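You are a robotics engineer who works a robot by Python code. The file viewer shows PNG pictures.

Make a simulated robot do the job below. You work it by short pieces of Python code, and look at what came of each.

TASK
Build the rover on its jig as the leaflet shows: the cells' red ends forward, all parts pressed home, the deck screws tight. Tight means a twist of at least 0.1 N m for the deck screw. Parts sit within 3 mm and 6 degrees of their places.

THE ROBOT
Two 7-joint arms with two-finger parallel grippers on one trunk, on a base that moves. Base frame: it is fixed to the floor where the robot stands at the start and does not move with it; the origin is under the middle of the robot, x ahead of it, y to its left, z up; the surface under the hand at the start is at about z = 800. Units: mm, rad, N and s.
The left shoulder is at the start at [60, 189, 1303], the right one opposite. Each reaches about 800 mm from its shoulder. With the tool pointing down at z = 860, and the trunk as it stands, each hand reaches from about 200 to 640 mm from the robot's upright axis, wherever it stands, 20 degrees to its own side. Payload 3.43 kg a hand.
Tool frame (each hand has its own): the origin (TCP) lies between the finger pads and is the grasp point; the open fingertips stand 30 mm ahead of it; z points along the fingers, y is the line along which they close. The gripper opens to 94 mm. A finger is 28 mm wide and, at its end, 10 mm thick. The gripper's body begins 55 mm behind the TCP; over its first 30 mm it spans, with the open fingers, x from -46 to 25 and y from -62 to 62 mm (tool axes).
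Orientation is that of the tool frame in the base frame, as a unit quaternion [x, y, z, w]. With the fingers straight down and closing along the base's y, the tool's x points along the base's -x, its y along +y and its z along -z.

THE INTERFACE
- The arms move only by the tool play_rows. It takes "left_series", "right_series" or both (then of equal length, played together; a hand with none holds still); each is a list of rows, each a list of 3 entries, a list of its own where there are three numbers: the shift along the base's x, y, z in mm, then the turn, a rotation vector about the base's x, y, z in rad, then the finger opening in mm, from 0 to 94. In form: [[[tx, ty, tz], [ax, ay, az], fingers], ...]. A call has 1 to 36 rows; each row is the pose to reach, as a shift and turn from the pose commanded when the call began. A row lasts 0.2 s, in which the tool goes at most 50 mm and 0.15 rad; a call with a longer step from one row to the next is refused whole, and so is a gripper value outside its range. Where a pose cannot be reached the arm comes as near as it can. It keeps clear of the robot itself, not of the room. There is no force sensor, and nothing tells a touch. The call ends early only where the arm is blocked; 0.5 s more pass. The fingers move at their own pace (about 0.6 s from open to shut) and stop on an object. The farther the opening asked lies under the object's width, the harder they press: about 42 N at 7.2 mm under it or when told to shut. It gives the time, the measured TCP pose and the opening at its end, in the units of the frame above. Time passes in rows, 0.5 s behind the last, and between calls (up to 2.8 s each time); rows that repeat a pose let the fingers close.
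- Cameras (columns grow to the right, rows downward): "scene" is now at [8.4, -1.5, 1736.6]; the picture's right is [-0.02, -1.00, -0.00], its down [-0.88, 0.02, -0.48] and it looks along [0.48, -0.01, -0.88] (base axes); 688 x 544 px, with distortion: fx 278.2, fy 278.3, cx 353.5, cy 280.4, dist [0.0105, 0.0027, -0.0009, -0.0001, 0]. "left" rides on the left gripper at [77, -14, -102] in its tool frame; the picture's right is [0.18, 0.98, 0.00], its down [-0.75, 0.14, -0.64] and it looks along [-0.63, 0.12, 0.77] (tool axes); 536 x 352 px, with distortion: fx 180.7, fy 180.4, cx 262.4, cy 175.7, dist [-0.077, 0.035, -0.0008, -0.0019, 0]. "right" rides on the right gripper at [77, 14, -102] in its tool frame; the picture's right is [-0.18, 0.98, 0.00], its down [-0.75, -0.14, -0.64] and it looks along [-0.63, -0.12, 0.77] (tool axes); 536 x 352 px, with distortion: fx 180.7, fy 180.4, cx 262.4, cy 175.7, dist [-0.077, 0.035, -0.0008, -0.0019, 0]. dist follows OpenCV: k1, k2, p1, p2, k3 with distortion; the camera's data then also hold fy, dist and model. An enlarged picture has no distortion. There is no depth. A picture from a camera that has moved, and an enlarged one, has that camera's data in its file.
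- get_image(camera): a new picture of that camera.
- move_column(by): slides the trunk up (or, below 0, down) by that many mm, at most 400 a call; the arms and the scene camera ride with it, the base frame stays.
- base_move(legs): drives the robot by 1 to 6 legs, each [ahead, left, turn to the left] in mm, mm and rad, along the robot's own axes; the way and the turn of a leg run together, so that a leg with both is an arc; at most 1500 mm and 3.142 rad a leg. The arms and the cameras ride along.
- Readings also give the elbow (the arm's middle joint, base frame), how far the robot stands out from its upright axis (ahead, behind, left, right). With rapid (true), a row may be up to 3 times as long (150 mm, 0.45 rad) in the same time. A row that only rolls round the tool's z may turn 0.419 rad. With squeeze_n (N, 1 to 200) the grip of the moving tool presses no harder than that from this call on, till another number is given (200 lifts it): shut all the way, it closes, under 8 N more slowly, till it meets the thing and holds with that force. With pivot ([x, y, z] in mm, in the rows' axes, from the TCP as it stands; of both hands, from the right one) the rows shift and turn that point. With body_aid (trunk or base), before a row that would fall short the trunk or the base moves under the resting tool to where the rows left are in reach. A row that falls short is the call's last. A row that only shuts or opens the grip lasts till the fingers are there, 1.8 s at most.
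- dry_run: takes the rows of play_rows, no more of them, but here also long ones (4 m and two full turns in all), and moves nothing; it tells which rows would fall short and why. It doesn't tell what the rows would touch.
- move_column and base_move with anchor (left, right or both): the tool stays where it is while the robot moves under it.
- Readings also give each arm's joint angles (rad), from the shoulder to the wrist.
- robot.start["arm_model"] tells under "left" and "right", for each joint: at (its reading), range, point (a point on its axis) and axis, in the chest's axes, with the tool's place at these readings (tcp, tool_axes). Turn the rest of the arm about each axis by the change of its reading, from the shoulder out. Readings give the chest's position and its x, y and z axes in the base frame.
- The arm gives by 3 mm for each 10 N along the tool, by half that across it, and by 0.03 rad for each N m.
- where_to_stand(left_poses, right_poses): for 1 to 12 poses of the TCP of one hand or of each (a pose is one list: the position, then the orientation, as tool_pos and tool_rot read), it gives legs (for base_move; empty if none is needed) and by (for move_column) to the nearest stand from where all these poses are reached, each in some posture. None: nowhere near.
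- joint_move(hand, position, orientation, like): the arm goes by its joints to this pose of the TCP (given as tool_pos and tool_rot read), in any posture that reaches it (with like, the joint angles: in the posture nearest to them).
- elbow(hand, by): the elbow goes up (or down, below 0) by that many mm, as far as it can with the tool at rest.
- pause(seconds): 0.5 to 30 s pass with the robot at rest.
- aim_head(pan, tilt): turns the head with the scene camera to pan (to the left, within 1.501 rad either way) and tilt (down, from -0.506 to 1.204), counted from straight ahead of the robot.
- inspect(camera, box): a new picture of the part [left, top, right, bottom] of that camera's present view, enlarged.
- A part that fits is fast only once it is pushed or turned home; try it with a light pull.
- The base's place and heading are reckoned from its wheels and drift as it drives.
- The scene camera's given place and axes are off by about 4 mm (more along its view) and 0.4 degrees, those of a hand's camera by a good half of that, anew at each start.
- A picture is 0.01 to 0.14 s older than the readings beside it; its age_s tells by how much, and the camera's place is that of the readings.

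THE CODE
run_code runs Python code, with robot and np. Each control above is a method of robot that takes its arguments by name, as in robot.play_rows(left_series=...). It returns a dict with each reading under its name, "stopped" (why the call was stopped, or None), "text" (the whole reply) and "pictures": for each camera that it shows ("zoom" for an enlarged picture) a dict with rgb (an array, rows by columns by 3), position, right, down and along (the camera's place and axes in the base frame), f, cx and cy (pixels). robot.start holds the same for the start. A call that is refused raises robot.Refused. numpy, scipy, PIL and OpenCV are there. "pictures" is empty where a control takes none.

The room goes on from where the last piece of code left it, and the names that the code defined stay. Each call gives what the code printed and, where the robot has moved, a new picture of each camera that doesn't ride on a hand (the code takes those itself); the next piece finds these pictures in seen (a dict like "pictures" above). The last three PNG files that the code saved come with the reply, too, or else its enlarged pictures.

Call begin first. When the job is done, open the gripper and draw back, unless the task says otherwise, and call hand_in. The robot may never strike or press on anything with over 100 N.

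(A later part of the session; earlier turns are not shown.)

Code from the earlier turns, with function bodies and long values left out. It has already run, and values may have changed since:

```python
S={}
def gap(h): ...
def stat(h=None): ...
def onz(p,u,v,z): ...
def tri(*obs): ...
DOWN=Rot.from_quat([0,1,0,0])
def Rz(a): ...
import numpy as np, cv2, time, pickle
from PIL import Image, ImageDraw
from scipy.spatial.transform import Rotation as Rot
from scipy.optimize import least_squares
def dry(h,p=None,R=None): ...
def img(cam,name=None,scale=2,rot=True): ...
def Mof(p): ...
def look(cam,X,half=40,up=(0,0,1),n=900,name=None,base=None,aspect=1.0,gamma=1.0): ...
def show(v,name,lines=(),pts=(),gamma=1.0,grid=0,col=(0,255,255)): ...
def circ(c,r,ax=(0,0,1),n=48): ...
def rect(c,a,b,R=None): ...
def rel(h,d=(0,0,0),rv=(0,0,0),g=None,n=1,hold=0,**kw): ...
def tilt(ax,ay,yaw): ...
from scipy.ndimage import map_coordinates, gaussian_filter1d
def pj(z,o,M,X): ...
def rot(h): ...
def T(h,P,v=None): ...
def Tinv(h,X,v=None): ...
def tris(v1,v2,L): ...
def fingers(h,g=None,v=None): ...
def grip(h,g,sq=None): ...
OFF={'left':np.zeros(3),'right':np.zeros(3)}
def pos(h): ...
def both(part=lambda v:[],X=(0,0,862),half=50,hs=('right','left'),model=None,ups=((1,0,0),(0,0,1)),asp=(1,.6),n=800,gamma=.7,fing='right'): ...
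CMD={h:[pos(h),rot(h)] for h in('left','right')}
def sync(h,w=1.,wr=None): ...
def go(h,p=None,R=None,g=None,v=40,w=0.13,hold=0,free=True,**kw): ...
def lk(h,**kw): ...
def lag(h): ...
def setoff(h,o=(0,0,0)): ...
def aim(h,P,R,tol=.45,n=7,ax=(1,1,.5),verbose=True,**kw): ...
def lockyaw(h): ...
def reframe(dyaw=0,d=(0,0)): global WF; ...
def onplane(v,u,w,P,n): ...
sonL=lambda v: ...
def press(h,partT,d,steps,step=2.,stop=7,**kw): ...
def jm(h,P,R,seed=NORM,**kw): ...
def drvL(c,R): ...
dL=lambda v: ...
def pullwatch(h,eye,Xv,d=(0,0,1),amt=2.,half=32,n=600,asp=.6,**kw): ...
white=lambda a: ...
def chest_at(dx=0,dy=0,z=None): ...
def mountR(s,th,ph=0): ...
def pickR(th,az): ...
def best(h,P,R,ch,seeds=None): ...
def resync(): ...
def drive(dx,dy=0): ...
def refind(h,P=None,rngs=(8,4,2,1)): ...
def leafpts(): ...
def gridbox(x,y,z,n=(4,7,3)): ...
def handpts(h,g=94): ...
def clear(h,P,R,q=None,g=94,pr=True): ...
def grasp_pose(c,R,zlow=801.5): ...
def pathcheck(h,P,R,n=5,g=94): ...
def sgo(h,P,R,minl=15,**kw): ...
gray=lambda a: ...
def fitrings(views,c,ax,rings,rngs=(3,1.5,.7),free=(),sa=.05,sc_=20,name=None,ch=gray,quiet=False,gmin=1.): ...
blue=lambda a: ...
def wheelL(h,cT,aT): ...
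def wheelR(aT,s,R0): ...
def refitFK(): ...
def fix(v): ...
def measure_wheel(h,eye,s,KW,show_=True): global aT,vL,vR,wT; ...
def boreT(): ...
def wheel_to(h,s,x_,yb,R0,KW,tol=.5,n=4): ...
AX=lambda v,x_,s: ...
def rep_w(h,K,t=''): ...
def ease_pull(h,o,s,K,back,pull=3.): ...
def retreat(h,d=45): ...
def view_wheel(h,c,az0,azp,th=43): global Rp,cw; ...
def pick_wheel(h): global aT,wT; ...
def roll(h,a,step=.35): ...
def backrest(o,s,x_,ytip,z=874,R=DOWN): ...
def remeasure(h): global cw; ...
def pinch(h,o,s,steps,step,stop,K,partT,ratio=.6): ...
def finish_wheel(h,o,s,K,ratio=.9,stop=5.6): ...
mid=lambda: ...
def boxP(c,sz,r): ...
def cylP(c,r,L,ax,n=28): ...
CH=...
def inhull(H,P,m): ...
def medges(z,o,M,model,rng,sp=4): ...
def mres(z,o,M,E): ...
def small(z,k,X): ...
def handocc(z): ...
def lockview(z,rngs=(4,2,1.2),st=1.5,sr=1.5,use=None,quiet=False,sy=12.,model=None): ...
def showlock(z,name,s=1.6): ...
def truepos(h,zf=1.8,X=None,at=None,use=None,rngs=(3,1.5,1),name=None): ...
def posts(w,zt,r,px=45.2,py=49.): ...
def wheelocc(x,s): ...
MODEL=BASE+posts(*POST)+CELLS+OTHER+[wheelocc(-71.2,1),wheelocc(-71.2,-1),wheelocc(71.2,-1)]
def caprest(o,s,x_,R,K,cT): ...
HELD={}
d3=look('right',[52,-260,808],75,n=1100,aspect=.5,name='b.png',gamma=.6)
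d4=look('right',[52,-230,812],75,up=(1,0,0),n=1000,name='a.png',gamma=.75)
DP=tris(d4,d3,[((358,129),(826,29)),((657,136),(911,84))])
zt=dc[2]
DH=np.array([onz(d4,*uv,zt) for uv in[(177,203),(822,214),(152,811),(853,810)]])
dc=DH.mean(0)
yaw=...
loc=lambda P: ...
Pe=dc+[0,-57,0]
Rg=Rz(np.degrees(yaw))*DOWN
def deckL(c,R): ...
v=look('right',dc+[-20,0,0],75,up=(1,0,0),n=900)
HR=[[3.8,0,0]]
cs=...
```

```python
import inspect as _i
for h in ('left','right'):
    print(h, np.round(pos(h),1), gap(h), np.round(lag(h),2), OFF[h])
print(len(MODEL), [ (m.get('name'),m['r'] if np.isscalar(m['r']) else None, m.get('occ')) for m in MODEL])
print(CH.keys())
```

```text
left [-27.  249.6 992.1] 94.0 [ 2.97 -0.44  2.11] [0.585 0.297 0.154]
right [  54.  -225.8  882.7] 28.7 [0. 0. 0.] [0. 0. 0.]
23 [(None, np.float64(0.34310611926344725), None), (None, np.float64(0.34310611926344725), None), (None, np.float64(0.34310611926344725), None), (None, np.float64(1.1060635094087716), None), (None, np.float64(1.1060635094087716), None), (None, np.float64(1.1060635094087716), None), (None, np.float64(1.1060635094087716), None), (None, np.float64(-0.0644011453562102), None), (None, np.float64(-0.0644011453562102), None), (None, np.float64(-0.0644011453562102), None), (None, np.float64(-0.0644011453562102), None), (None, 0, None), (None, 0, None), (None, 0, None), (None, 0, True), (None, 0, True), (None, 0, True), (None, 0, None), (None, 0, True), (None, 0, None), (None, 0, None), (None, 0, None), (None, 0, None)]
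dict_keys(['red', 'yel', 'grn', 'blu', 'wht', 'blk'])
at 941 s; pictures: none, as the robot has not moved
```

```python
import types
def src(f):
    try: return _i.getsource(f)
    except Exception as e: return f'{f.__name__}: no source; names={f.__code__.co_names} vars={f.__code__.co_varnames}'
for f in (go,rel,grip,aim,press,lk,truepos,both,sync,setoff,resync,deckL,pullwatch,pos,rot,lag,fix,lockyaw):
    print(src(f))
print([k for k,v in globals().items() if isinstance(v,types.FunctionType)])
```

```text
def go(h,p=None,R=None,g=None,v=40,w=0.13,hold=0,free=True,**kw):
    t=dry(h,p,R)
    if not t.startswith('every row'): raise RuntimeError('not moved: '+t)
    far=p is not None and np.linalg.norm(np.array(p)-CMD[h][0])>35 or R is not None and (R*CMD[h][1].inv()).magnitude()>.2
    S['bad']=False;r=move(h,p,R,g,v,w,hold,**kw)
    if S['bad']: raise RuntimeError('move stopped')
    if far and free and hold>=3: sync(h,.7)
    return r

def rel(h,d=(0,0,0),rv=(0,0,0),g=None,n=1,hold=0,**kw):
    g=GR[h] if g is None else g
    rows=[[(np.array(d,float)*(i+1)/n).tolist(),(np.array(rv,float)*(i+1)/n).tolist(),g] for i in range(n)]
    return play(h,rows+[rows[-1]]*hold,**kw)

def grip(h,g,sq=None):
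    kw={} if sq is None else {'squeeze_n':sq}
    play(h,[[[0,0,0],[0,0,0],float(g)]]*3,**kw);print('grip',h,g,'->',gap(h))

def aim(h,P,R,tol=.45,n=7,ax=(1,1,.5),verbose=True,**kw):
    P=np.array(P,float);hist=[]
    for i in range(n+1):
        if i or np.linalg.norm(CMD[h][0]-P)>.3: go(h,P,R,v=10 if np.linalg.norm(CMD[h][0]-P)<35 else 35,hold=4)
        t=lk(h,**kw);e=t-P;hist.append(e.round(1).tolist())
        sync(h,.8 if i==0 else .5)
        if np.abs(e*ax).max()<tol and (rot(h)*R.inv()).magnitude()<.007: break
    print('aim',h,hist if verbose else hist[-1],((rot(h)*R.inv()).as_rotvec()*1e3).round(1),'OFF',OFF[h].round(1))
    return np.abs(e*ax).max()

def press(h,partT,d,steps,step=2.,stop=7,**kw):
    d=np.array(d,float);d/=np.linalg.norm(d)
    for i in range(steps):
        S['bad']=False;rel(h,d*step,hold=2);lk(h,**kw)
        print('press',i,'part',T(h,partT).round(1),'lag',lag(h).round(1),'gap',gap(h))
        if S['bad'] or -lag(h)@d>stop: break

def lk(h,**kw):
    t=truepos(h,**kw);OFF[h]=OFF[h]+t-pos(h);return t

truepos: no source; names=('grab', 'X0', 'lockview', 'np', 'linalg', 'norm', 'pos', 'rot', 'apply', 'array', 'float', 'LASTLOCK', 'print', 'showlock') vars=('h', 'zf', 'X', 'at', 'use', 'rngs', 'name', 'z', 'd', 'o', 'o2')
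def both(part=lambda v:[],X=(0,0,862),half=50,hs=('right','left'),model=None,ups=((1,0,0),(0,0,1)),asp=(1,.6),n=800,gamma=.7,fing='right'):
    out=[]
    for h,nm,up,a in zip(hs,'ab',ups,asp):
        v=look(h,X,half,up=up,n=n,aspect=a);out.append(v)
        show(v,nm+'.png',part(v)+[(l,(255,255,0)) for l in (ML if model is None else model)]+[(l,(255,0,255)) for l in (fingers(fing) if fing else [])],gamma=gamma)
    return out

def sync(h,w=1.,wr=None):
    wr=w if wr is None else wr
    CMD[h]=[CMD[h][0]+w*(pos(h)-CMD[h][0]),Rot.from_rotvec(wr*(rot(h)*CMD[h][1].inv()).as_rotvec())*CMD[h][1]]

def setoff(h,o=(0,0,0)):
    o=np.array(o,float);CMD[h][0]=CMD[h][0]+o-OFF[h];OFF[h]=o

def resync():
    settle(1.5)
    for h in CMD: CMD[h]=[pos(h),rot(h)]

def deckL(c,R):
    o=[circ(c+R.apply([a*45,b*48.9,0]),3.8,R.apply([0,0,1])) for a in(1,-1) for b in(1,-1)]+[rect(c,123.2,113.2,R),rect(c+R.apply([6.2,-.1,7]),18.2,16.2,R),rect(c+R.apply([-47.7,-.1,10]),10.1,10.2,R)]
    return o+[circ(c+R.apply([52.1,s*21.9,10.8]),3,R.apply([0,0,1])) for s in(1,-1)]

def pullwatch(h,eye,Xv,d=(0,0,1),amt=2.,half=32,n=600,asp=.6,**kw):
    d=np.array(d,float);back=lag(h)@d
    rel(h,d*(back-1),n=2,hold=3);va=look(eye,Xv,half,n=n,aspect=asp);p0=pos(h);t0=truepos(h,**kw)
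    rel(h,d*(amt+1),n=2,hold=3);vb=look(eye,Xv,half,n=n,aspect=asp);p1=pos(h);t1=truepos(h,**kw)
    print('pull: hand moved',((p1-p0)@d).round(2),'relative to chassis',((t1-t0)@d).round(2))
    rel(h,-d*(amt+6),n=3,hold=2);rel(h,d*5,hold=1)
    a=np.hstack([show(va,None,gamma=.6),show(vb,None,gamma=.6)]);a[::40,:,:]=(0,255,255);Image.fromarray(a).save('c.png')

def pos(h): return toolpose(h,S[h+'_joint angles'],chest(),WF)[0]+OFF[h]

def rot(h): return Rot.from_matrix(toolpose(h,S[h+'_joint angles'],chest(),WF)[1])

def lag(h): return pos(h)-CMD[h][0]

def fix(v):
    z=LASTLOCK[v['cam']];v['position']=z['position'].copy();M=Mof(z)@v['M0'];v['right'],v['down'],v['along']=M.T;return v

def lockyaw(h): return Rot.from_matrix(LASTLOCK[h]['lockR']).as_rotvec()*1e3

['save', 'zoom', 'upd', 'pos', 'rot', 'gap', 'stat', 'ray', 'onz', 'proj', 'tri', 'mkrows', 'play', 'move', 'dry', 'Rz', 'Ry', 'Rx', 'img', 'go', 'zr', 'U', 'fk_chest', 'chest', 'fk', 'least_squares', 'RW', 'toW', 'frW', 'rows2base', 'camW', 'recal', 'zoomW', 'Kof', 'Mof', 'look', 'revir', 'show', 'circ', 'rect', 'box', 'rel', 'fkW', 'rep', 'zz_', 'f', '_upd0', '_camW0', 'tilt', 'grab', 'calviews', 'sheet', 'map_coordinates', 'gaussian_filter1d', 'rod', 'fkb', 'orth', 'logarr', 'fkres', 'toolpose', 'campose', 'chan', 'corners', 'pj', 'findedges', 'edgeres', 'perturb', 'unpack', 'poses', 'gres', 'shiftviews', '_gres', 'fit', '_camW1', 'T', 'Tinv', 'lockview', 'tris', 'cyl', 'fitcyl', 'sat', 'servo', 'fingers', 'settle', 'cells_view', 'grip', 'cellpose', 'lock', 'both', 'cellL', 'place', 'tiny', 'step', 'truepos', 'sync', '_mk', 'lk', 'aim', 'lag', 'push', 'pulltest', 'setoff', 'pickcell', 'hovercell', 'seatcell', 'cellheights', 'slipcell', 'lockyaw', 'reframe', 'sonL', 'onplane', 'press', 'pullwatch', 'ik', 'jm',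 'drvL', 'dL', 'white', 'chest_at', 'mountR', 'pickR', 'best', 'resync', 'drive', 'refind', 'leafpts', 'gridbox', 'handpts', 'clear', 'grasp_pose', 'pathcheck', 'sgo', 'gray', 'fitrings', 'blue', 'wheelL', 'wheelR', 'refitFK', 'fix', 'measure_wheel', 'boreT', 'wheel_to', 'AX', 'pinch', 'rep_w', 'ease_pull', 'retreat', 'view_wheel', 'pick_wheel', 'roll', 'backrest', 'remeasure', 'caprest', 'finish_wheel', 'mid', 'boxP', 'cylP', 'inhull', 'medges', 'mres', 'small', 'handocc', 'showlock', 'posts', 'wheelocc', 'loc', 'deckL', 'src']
at 941 s; pictures: none, as the robot has not moved
```

```python
print(dc, CMD['right'], S)
img('right','a.png')
v=look('right',dc,half=85,up=(1,0,0),n=900)
show(v,'b.png',lines=deckL(dc,Rz(0.35))+fingers('right'),gamma=0.7)
```

```text
[  50.431 -230.295  820.122] [array([  54.006, -225.78 ,  882.737]), Rotation.from_matrix(array([[-1.   , -0.009,  0.   ],
                            [-0.009,  1.   , -0.001],
                            [-0.   , -0.001, -1.   ]]))] {'stopped': None, 'clock': 940.5, 'left_tool_pos': [409.3, 207.3, 992.5], 'left_tool_rot': [-0.101, 0.995, -0.002, 0.0], 'left_finger_gap': 94.0, 'left_joint angles': [0.298, 0.122, 1.321, 1.712, -0.243, -0.016, -0.072], 'left_elbow': [380.7, 192.7, 1469.3], 'right_tool_pos': [589.3, -239.8, 883.2], 'right_tool_rot': [-0.108, 0.994, -0.001, 0.0], 'right_finger_gap': 28.7, 'right_joint angles': [0.129, 0.754, 1.131, 1.258, 0.37, -0.003, -0.497], 'right_elbow': [556.0, -243.1, 1359.4], 'trunk travel left (down, up)': [-898.0, 92.0], 'robot x, y, heading': [209.6, -99.0, 0.222], 'stands out': [397.0, 255.0, 313.0, 274.0], 'chest position': [207.6, -94.8, 1325.2], 'chest axes': [[0.9758, 0.2187, -0.0012], [-0.2187, 0.9758, -0.0001], [0.0012, 0.0004, 1.0]], 'head pan, tilt': [-0.021, 1.066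], 'arm_model': {'left': {'at': [-0.09582, 0.58381, 0.12706, 1.69576, -0.00017, 0.73461, 0.09582], 'range': [[-2.25147, 2.25147], [-0.31416, 2.70526], [-0.45379, 1.65806], [0.03491, 2.56563], [-2.86234, 2.86234], [-2.00713, 0.95993], [-3.00197, 3.00197]], 'point': [[58.3, 188.9, -99.5], [58.1, 189.0, 0.5], [145.0, 180.6, 133.1], [274.2, 168.2, 230.9], [357.6, 160.2, 190.1], [480.6, 148.4, 53.8], [480.7, 148.4, -16.2]], 'axis': [[-0.0015, 0.0001, 1.0], [0.0956, 0.9954, 0.0], [0.0956, 0.9954, 0.0], [0.0956, 0.9954, 0.0], [-0.6686, 0.0642, 0.7408], [0.0957, 0.9954, 0.0001], [-0.0018, 0.0, 1.0]], 'slides': [False, False, False, False, False, False, False], 'tcp': [480.9, 148.4, -151.2], 'tool_axes': [[-1.0, 0.0001, -0.0018], [0.0001, 1.0, 0.0], [0.0018, 0.0, -1.0]]}, 'right': {'at': [-0.03735, 0.01641, 0.60301, 2.21081, -0.00087, 0.31084, 0.0384], 'range': [[-2.25147, 2.25147], [-0.31416, 2.70526], [-0.45379, 1.65806], [0.03491, 2.56563], [-2.86234, 2.86234], [-2.00713, 0.95993], [-3.00197, 3.00197]], 'point': [[58.3, -188.7, -99.5], [58.1, -188.7, 0.5], [60.5, -188.6, 159.2], [180.6, -184.1, 268.6], [240.2, -181.9, 196.9], [296.8, -179.8, 21.9], [296.9, -179.8, -48.1]], 'axis': [[0.0015, -0.0001, -1.0], [-0.0374, 0.9993, -0.0002], [-0.0374, 0.9993, -0.0002], [-0.0374, 0.9993, -0.0002], [0.3076, 0.0114, -0.9515], [-0.0383, 0.9993, -0.0004], [0.0021, -0.0004, -1.0]], 'slides': [False, False, False, False, False, False, False], 'tcp': [297.2, -179.8, -183.1], 'tool_axes': [[-1.0, 0.0001, -0.0021], [0.0001, 1.0, -0.0004], [0.0021, -0.0004, -1.0]]}}, "left joints allow a turn about the tool's z of": [5.411, -6.109], "right joints allow a turn about the tool's z of": [5.934, -5.585], 'left hand out of reach, approached as far as the arm can': "row 9 (row 9: the arm can't take that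 pose from this posture; short by 15.0 mm and 0.105 rad)", 'text': "clock: 940.5\nleft_tool_pos: [409.3, 207.3, 992.5]\nleft_tool_rot: [-0.101, 0.995, -0.002, 0.0]\nleft_finger_gap: 94.0\nleft_joint angles: [0.298, 0.122, 1.321, 1.712, -0.243, -0.016, -0.072]\nleft_elbow: [380.7, 192.7, 1469.3]\nright_tool_pos: [589.3, -239.8, 883.2]\nright_tool_rot: [-0.108, 0.994, -0.001, 0.0]\nright_finger_gap: 28.7\nright_joint angles: [0.129, 0.754, 1.131, 1.258, 0.37, -0.003, -0.497]\nright_elbow: [556.0, -243.1, 1359.4]\nright joints allow a turn about the tool's z of: [5.934, -5.585]\ntrunk travel left (down, up): [-898.0, 92.0]\nrobot x, y, heading: [209.6, -99.0, 0.222]\nstands out: [397.0, 255.0, 313.0, 274.0]\nchest position: [207.6, -94.8, 1325.2]\nchest axes: [[0.9758, 0.2187, -0.0012], [-0.2187, 0.9758, -0.0001], [0.0012, 0.0004, 1.0]]\nhead pan, tilt: [-0.021, 1.066]", 'bad': False}
at 941 s; pictures: a.png, b.png
```

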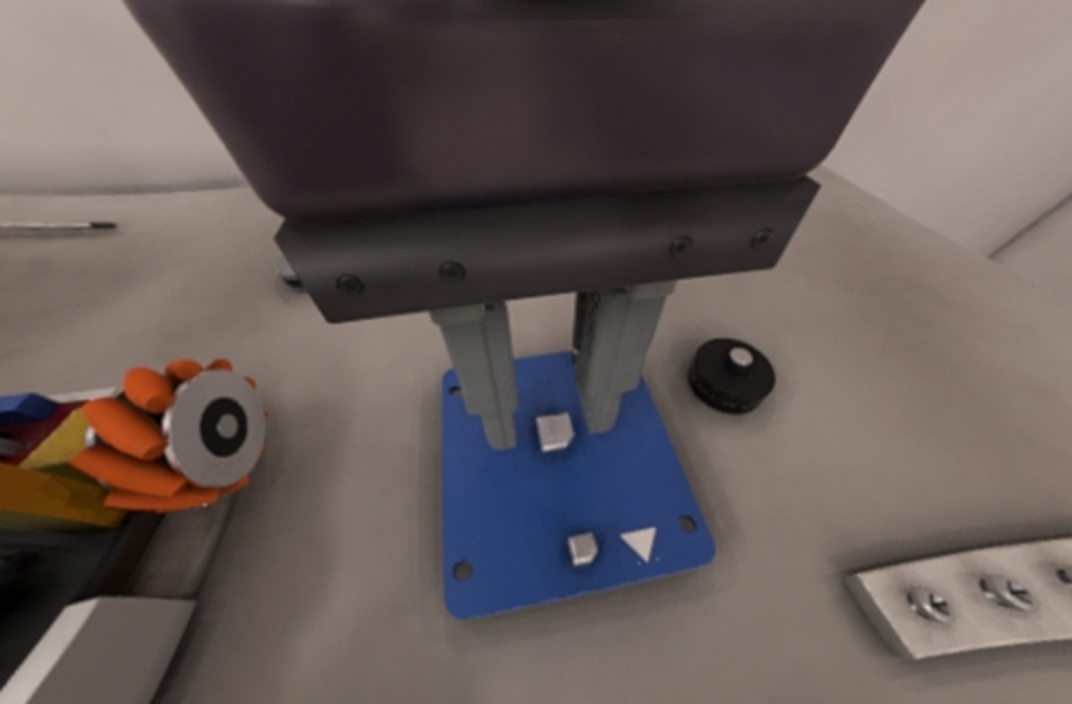

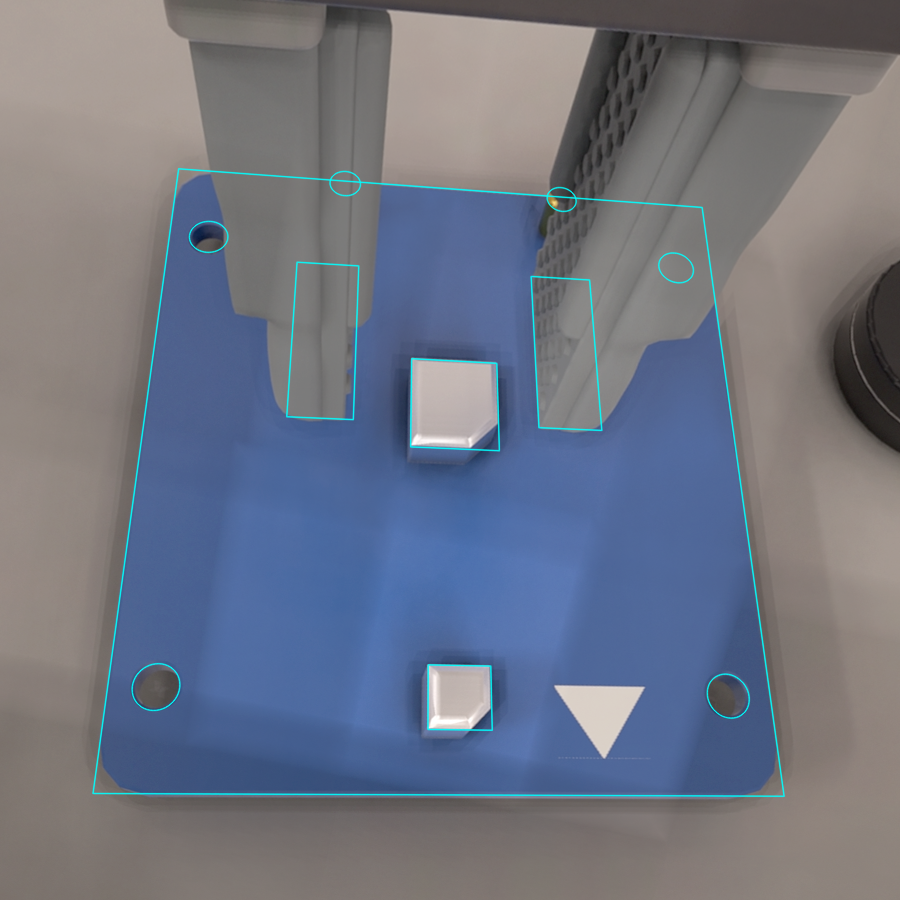

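```python
Rg=Rz(0.35)*DOWN
P=dc+np.array([5,-.65,44])
go('right',P,Rg,v=12,hold=5); print(pos('right').round(1),lag('right').round(2))
v=look('right',dc,half=85,up=(1,0,0),n=900)
show(v,'b.png',lines=deckL(dc,Rz(0.35))+fingers('right'),gamma=0.7)
def deckfit(v,c,R,which=((-1,1),(-1,-1),(1,1),(1,-1)),name=None):
    out=[]
    for a,b in which:
        c0=c+R.apply([a*45,b*48.9,0])
        try:
            r=fitrings([v],c0,R.apply([0,0,1.]),[[3.8,0,0]],ch=CH['blu'],quiet=True)
            out.append(r)
        except Exception as e: print(e)
    return out
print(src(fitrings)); print(deckfit(v,dc,Rz(.35),which=((-1,1),(-1,-1))))
```

```text
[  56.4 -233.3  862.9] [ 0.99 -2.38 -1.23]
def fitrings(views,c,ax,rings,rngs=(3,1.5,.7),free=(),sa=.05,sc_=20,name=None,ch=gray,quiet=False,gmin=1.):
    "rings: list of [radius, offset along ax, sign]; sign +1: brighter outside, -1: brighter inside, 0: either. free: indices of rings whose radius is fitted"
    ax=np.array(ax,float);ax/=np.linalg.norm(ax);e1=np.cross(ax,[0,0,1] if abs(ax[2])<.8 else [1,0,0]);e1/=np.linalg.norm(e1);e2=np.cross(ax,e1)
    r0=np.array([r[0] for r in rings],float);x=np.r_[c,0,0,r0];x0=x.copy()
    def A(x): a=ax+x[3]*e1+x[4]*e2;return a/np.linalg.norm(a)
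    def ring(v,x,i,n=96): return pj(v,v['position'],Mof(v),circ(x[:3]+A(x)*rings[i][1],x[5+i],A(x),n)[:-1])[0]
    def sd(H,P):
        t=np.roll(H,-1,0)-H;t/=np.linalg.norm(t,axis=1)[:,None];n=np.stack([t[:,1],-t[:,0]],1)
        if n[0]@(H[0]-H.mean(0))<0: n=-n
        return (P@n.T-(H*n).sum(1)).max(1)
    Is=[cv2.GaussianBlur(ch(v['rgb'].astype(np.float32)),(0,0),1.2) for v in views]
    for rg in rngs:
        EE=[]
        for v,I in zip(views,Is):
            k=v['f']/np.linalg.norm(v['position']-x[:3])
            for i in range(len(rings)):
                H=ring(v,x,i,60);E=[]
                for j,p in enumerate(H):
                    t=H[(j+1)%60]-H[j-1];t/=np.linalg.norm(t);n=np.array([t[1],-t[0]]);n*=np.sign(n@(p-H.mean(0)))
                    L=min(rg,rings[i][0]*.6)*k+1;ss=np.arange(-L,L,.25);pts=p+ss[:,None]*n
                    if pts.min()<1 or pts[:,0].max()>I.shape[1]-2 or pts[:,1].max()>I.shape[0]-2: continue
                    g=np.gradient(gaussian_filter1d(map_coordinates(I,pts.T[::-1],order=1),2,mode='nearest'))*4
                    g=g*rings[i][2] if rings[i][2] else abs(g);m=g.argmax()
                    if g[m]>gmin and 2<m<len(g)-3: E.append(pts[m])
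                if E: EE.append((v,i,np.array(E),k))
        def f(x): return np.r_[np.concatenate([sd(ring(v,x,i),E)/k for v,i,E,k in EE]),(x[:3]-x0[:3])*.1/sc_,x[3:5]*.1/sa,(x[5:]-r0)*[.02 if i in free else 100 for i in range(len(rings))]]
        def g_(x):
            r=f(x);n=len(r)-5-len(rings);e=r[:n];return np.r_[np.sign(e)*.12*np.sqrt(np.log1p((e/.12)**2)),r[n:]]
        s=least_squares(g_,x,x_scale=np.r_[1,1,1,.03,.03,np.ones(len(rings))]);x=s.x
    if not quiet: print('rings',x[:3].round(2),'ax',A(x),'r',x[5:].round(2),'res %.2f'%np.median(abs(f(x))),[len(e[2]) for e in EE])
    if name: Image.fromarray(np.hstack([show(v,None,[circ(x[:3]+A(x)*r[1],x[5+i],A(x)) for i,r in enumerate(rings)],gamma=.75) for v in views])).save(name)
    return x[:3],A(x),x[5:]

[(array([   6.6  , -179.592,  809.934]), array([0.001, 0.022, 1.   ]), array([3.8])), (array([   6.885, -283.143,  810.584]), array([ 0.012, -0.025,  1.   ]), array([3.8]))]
at 942 s; pictures: scene, b.png
```

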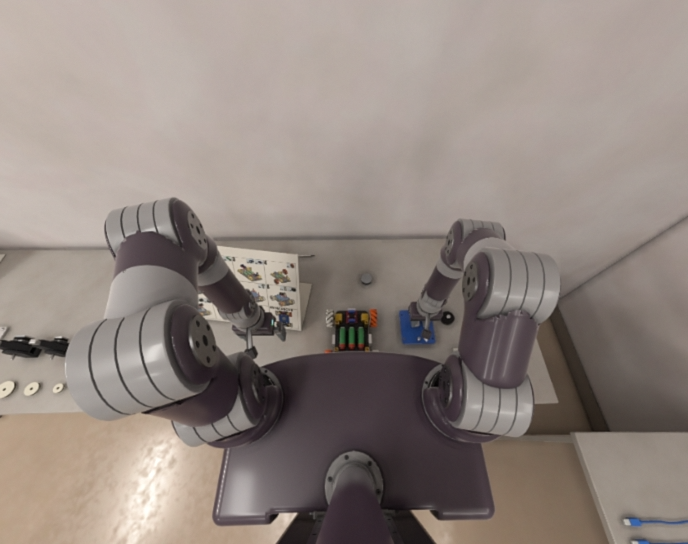

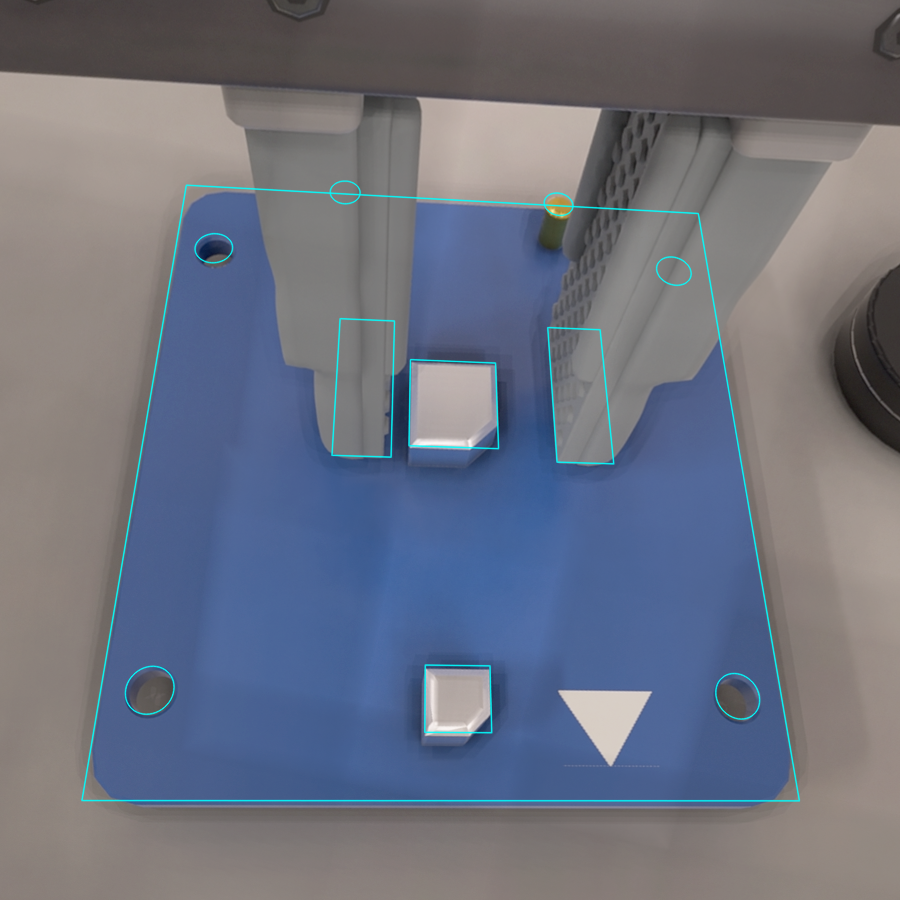

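```python
def goto(h,P,R,n=4,tol=.5,v=10,verbose=True):
    P=np.array(P,float)
    for i in range(n):
        go(h,P,R,v=v,hold=4);e=pos(h)-P;er=(rot(h)*R.inv()).as_rotvec()*1e3
        if np.abs(e).max()<tol and np.abs(er).max()<8: break
        sync(h,.75)
    if verbose: print('goto',h,i,'err',e.round(2),er.round(1),'q6',S[h+'_joint angles'][5])
sync('right',1.)
goto('right',dc+np.array([5,-.65,40]),Rg)
v=look('right',dc+[-15,0,0],half=70,up=(1,0,0),n=900)
show(v,'b.png',lines=deckL(dc,Rz(0.35))+fingers('right'),gamma=0.7)
```

```text
goto right 3 err [-0.36 -0.55  0.13] [4.3 1.4 0.2] q6 0.012
at 946 s; pictures: scene, b.png
```

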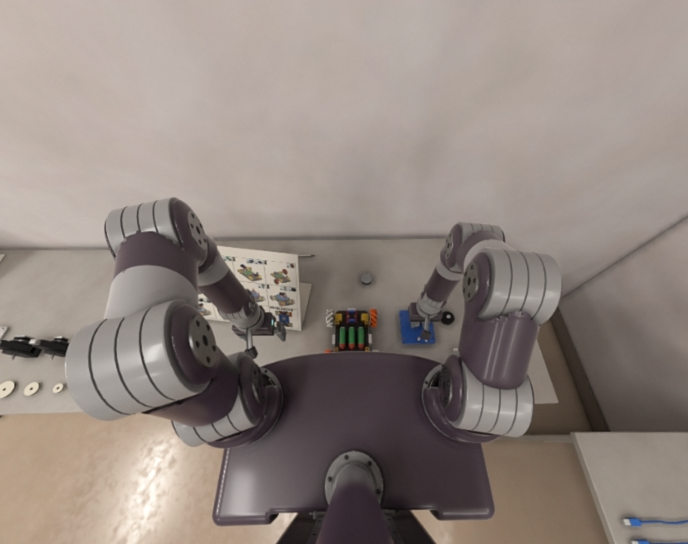

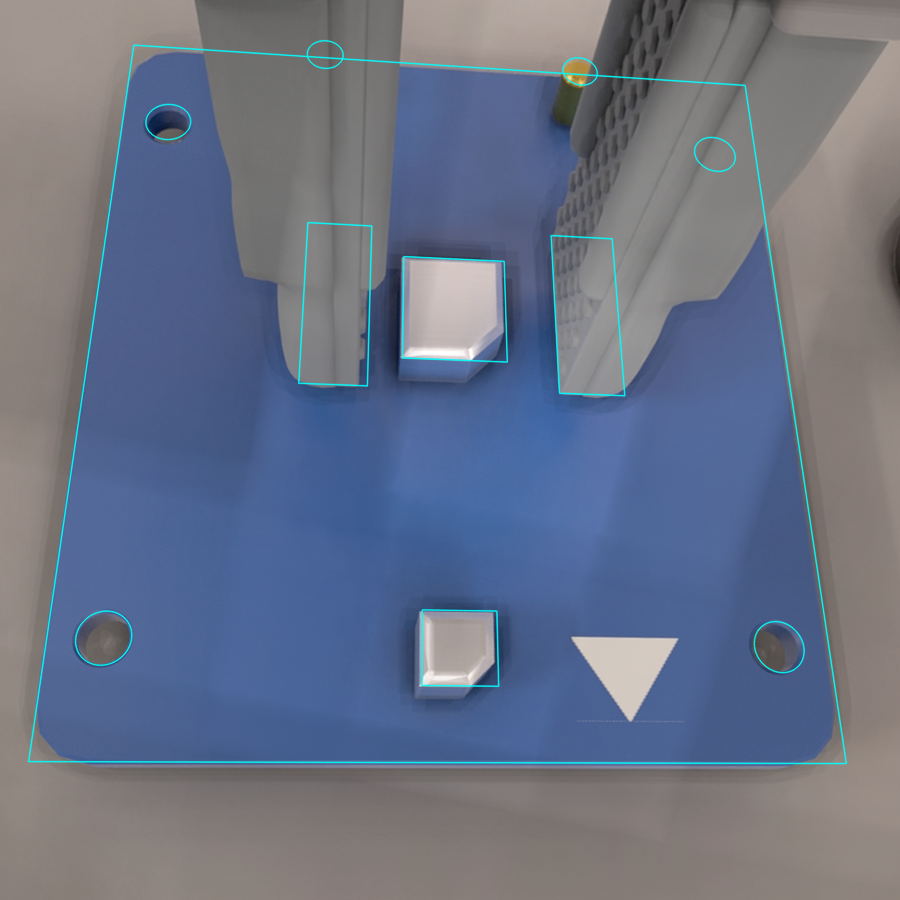

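```python
def fitcurves(views,c,R,curves,ch=gray,rngs=(2,1,.5),sp=(3,3,3),sr=(.02,.02,.02),gmin=1.,name=None,quiet=False,occ=None):
    "curves: list of local point arrays (N,3), optionally (pts,ch); strongest edge along the normal"
    x=np.zeros(6);c=np.array(c,float)
    def W(x,P): return c+x[:3]+(Rot.from_rotvec(x[3:])*R).apply(P)
    cache={}
    def I_(vi,f):
        if (vi,id(f)) not in cache: cache[vi,id(f)]=cv2.GaussianBlur(np.asarray(f(views[vi]['rgb'].astype(np.float32)),np.float32),(0,0),1.2)
        return cache[vi,id(f)]
    for rg in rngs:
        EE=[]
        for vi,v in enumerate(views):
            k=v['f']/np.linalg.norm(v['position']-c)
            for cu in curves:
                P,f=cu if isinstance(cu,tuple) else (cu,ch);I=I_(vi,f)
                H=pj(v,v['position'],Mof(v),W(x,P))[0];t=np.gradient(H,axis=0);t/=np.linalg.norm(t,axis=1)[:,None]+1e-9;N=np.stack([t[:,1],-t[:,0]],1)
                ss=np.arange(-rg*k-1,rg*k+1,.25)
                for j in range(len(P)):
                    pts=H[j]+ss[:,None]*N[j]
                    if pts.min()<1 or pts[:,0].max()>I.shape[1]-2 or pts[:,1].max()>I.shape[0]-2: continue
                    g=abs(np.gradient(gaussian_filter1d(map_coordinates(I,pts.T[::-1],order=1),2,mode='nearest')))*4;m=g.argmax()
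                    if g[m]>gmin and 2<m<len(g)-3: EE.append((vi,P[j],pts[m],N[j],k))
        G=[(views[vi],np.array([e[1] for e in EE if e[0]==vi]),np.array([e[2] for e in EE if e[0]==vi]),np.array([e[3] for e in EE if e[0]==vi]),np.array([e[4] for e in EE if e[0]==vi])) for vi in range(len(views)) if any(e[0]==vi for e in EE)]
        def res(x): return np.concatenate([((pj(v,v['position'],Mof(v),W(x,P))[0]-E)*N).sum(1)/k for v,P,E,N,k in G])
        def f_(x):
            e=res(x);return np.r_[np.sign(e)*.1*np.sqrt(np.log1p((e/.1)**2)),x[:3]*.3/np.array(sp),x[3:]*.3/np.array(sr)]
        x=least_squares(f_,x,x_scale=[1,1,1,.02,.02,.02]).x
    c2=c+x[:3];R2=Rot.from_rotvec(x[3:])*R
    if not quiet: print('fit',c2.round(2),'rot mrad',(R2.as_rotvec()*1e3).round(1),'n',len(EE),'res %.2f'%np.median(abs(res(x))))
    if name: Image.fromarray(np.hstack([show(v,None,[W(x,cu[0] if isinstance(cu,tuple) else cu) for cu in curves],gamma=.7) for v in views])).save(name)
    return c2,R2
def seg(a,b,n=20): return np.linspace(np.array(a,float),np.array(b,float),n)
def ringP(c,r,n=40,a0=0,a1=360): a=np.radians(np.linspace(a0,a1,n));return np.array(c,float)+np.stack([r*np.cos(a),r*np.sin(a),0*a],1)
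DECKC=[ringP([a*45,b*48.9,0],3.8) for a in (-1,1) for b in (1,-1)]+[seg([-52,s*56.6,0],[52,s*56.6,0],30) for s in (1,-1)]+[seg([s*61.6,-48,0],[s*61.6,48,0],30) for s in (1,-1)]
v=look('right',dc+[-5,0,0],half=80,up=(1,0,0),n=1000)
c1,R1=fitcurves([v],dc,Rz(.35),DECKC,ch=CH['blu'],name='b.png')
```

```text
fit [  50.1  -229.96  819.54] rot mrad [-5.7 -1.   5. ] n 217 res 0.06
at 946 s; pictures: b.png
```

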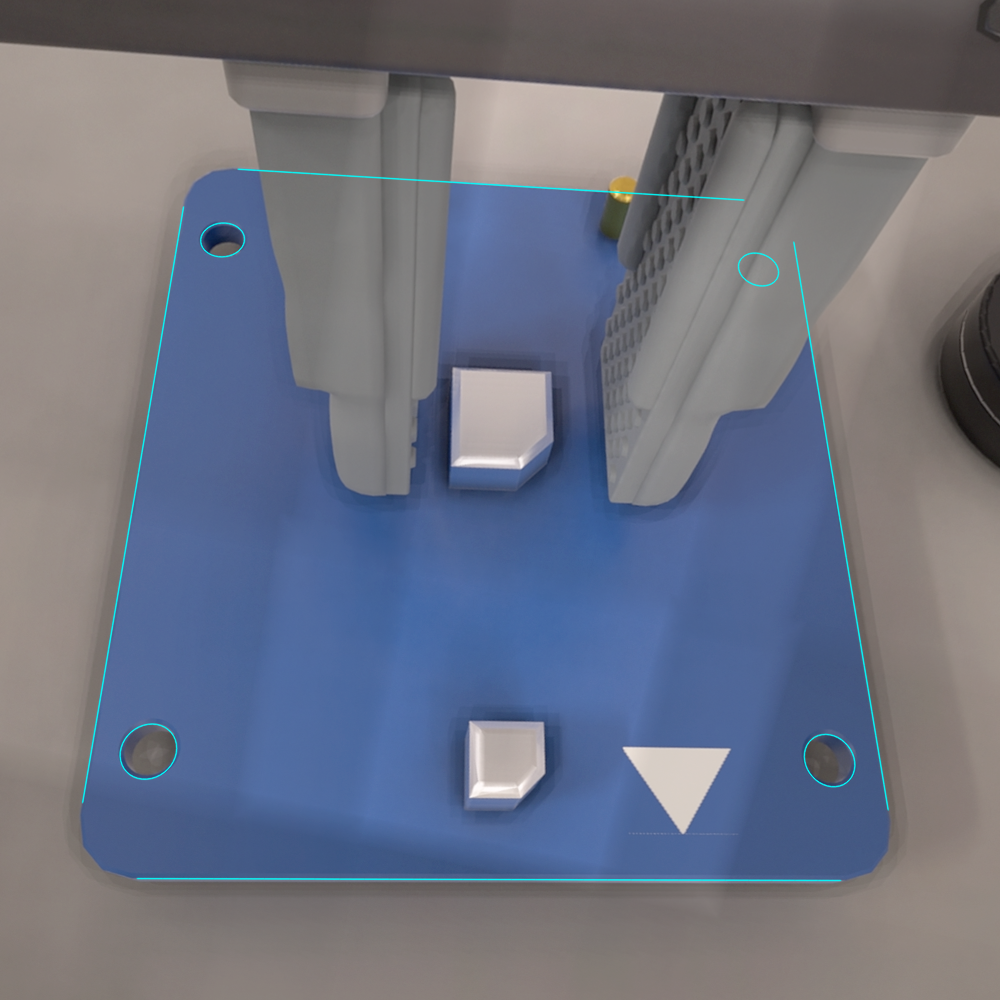

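```python
goto('right',c1+np.array([5,-.65,31]),Rg,n=3,v=6)
v=look('right',dc+[-5,0,0],half=80,up=(1,0,0),n=1000)
c2,R2=fitcurves([v],c1,R1,DECKC,ch=CH['blu'],name='b.png')
print('deck in tool',Tinv('right',c2).round(2))
```

```text
goto right 1 err [-0.32 -0.27  0.22] [ 3.7 -5.5  1.2] q6 0.014
fit [  49.87 -230.08  819.68] rot mrad [-6.2 -0.9  5.9] n 216 res 0.05
deck in tool [ 5.08  0.72 31.05]
at 949 s; pictures: scene, b.png
```

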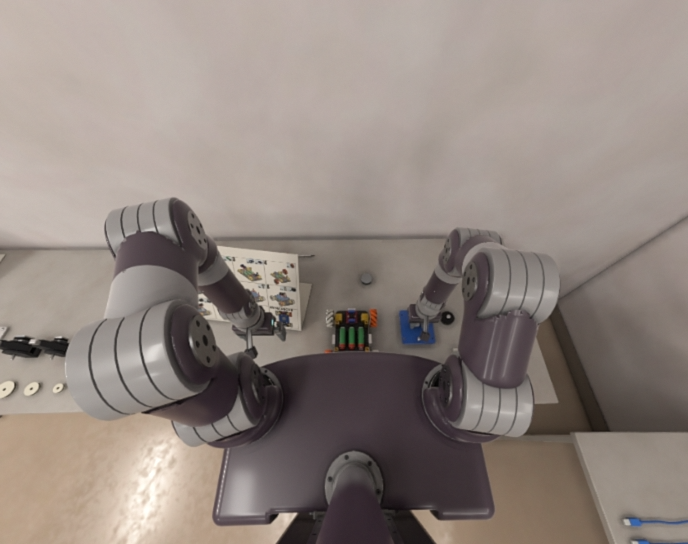

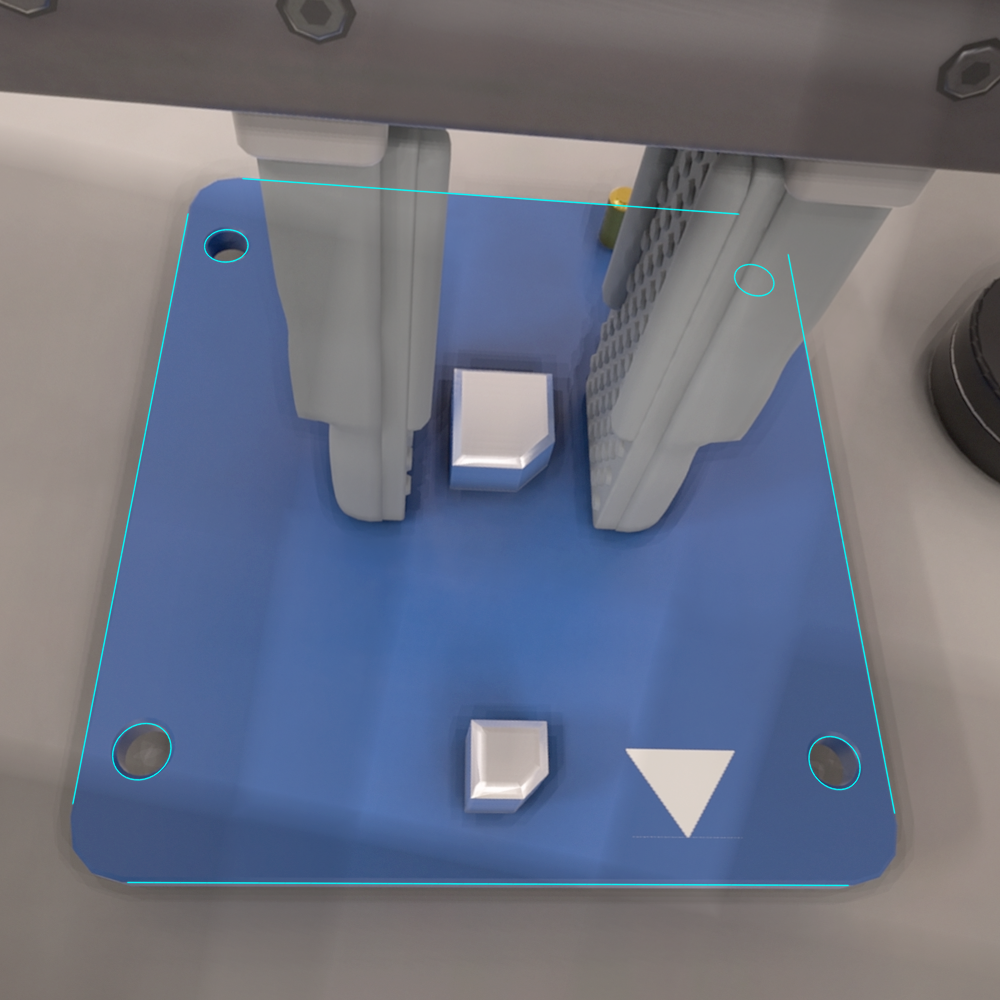

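```python
grip('right',0)
def deckin(name='b.png'):
    global dT,dRT
    c=T('right',dT);R=rot('right')*dRT
    v=look('right',c+[-5,0,0],half=80,up=(1,0,0),n=1000)
    c,R=fitcurves([v],c,R,DECKC,ch=CH['blu'],name=name,sr=(.04,.04,.04))
    dT=Tinv('right',c);dRT=rot('right').inv()*R
    print('deck in tool',dT.round(2),((DOWN*dRT).as_rotvec()*1e3).round(1))
dT=Tinv('right',c2);dRT=rot('right').inv()*R2
deckin('a.png')
rel('right',(0,0,14),n=4,hold=4)
print(gap('right'),lag('right').round(1));deckin()
```

```text
grip right 0 -> 15.1
fit [  49.79 -230.12  819.64] rot mrad [-6.1 -1.1  5.4] n 224 res 0.05
deck in tool [ 4.91  0.76 31.22] [-9.1  4.4 -0.9]
15.1 [-0.4 -0.4 -1. ]
fit [  49.91 -230.16  832.33] rot mrad [-6.4 -1.1  3.7] n 224 res 0.05
deck in tool [ 4.92  0.76 31.23] [-9.5  4.4 -0.5]
at 952 s; pictures: scene, a.png, b.png
```

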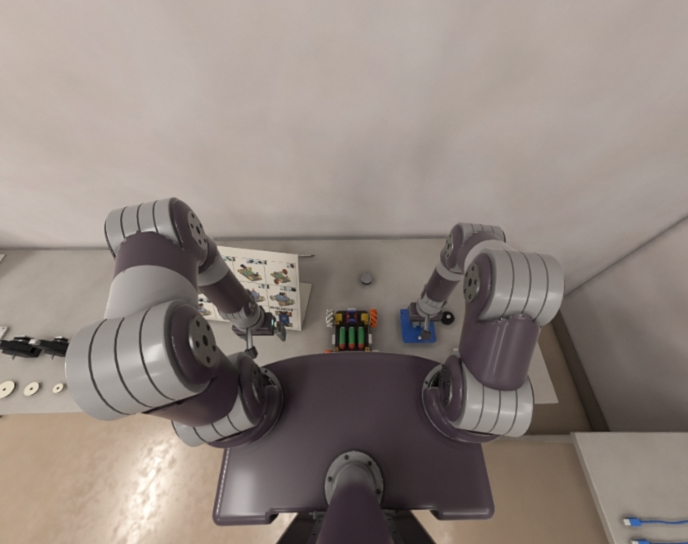

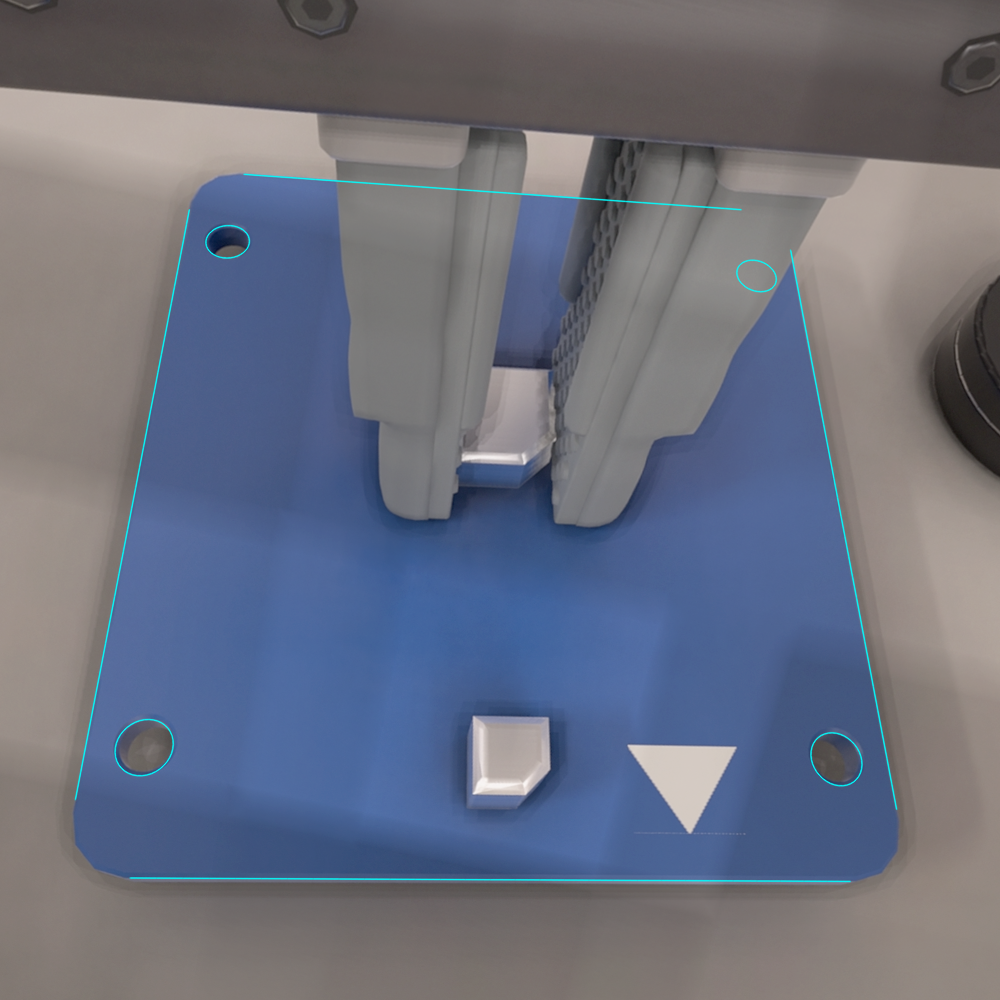

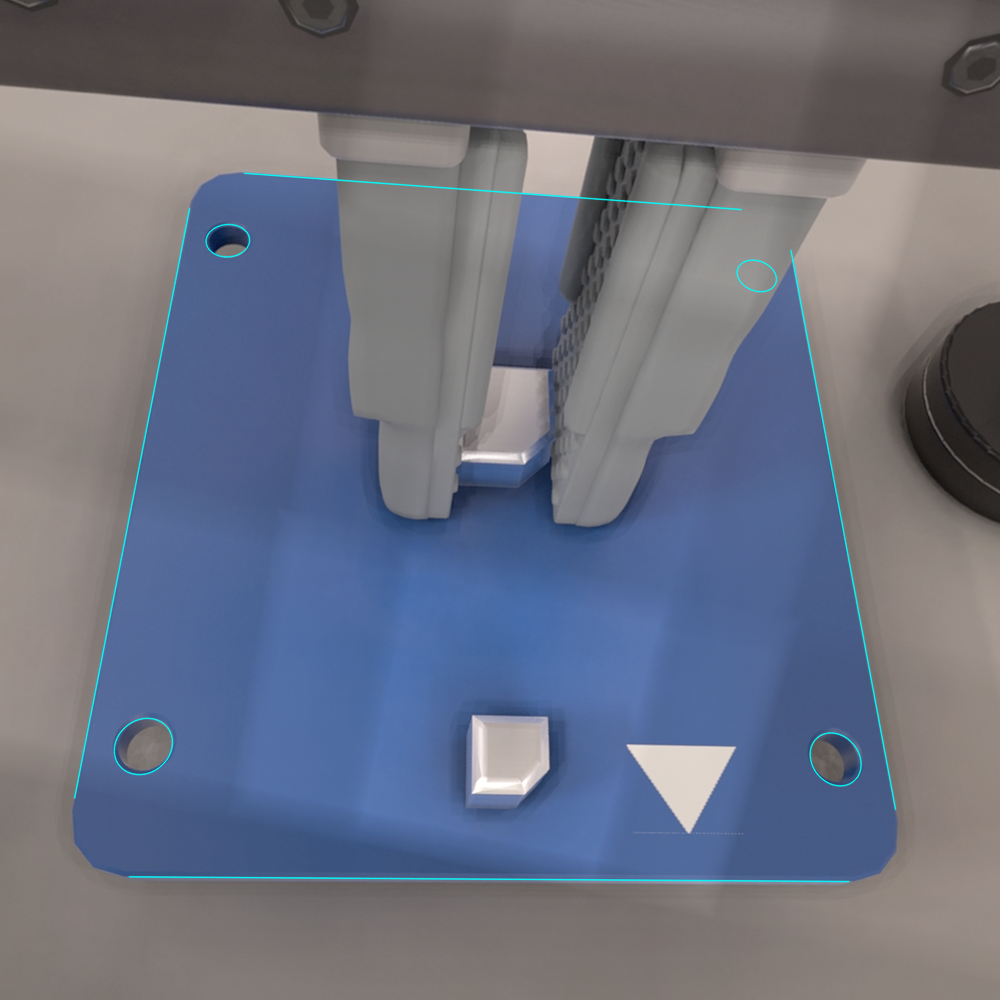

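```python
HELD['right']=[Tinv('right',T('right',dT)+(rot('right')*dRT).apply(np.array([[a*63,b*58,z] for a in(1,-1) for b in(1,-1) for z in(1,-8)],float)))] if False else [np.array([dT+dRT.apply([a*63,b*58,z]) for a in(1,-1) for b in(1,-1) for z in(1,-8)])]
go('right',[55,-230,960],Rg,v=30)
go('right',[70,-120,1020],Rg,v=35,hold=3)
print(S['right_joint angles'])
RL=tilt(-42,0,-90)
print(dry('left',[-10,165,915],RL)); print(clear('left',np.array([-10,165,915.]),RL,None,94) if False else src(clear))
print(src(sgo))
```

```text
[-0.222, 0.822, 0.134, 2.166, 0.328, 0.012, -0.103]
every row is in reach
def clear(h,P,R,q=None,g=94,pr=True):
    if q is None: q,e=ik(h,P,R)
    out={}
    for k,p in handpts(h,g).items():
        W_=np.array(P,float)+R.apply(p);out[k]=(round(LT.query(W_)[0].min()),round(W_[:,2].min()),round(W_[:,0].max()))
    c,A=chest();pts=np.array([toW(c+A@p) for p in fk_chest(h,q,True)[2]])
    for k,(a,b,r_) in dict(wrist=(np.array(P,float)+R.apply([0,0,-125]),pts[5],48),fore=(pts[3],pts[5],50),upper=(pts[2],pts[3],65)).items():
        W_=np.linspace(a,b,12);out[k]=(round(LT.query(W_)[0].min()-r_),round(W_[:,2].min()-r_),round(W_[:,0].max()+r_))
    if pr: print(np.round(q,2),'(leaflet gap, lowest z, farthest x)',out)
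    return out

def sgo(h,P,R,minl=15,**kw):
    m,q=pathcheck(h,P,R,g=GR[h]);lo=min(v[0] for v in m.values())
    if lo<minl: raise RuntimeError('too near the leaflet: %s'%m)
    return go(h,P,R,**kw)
at 955 s; pictures: scene
```

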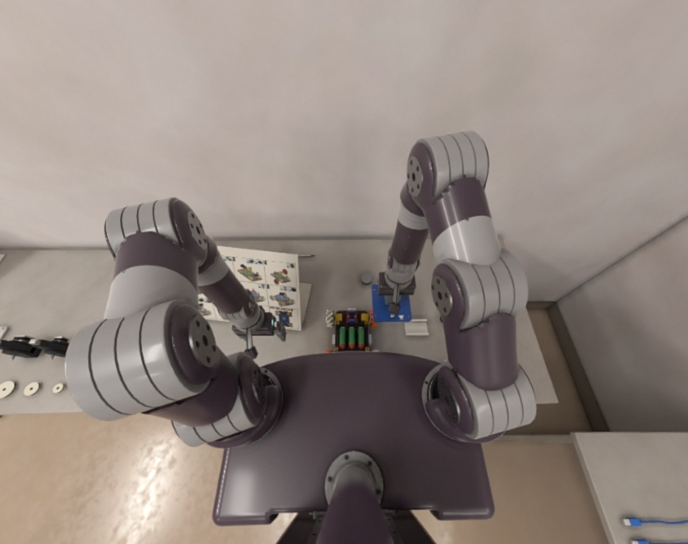

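```python
sgo('left',[-25,200,960],tilt(-20,0,-90),v=30)
sgo('left',[-15,160,915],RL,v=25,hold=5)
print(S['left_joint angles'])
print(lk('left',rngs=(8,5,3,1.5,1)),OFF['left'],lockyaw('left'))
img('left','a.png')
```

```text
[0.469, 1.035, 0.749, 1.646, -1.716, -0.644, -0.435]
[-17.666 161.09  916.316] [-0.436  0.22  -0.225] [0.166 0.281 0.317]
at 960 s; pictures: scene, a.png
```

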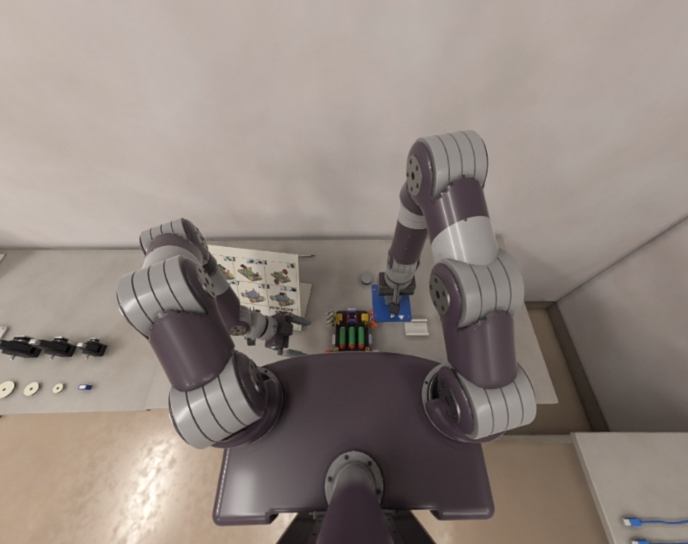

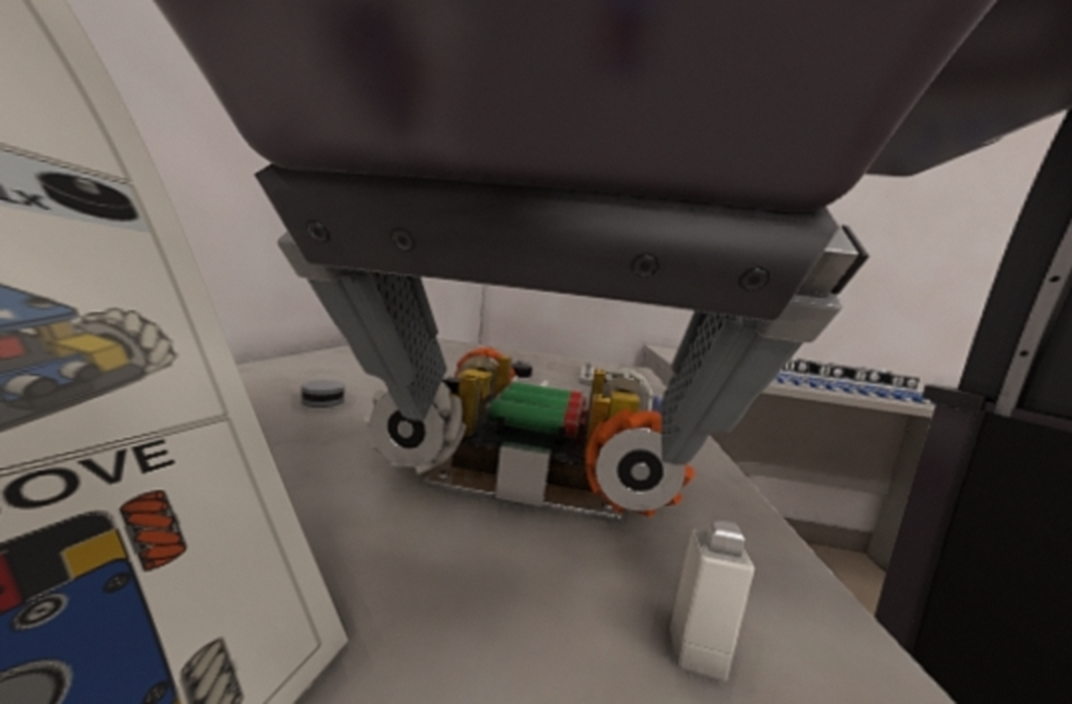

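```python
sgo('left',[-15,160,985],tilt(-50,0,-90),v=25,hold=1)
go('right',[70,-90,1000],tilt(25,0,0),v=20,w=.08,hold=5)
c=T('right',dT);R=rot('right')*dRT
v=look('left',c,half=85,n=1000,aspect=.6)
show(v,'a.png',gamma=.6)
print(S['right_joint angles'],gap('right'))
```

```text
[-0.038, 0.279, 1.23, 1.415, 1.178, 0.473, -1.077] 15.1
at 965 s; pictures: scene, a.png
```

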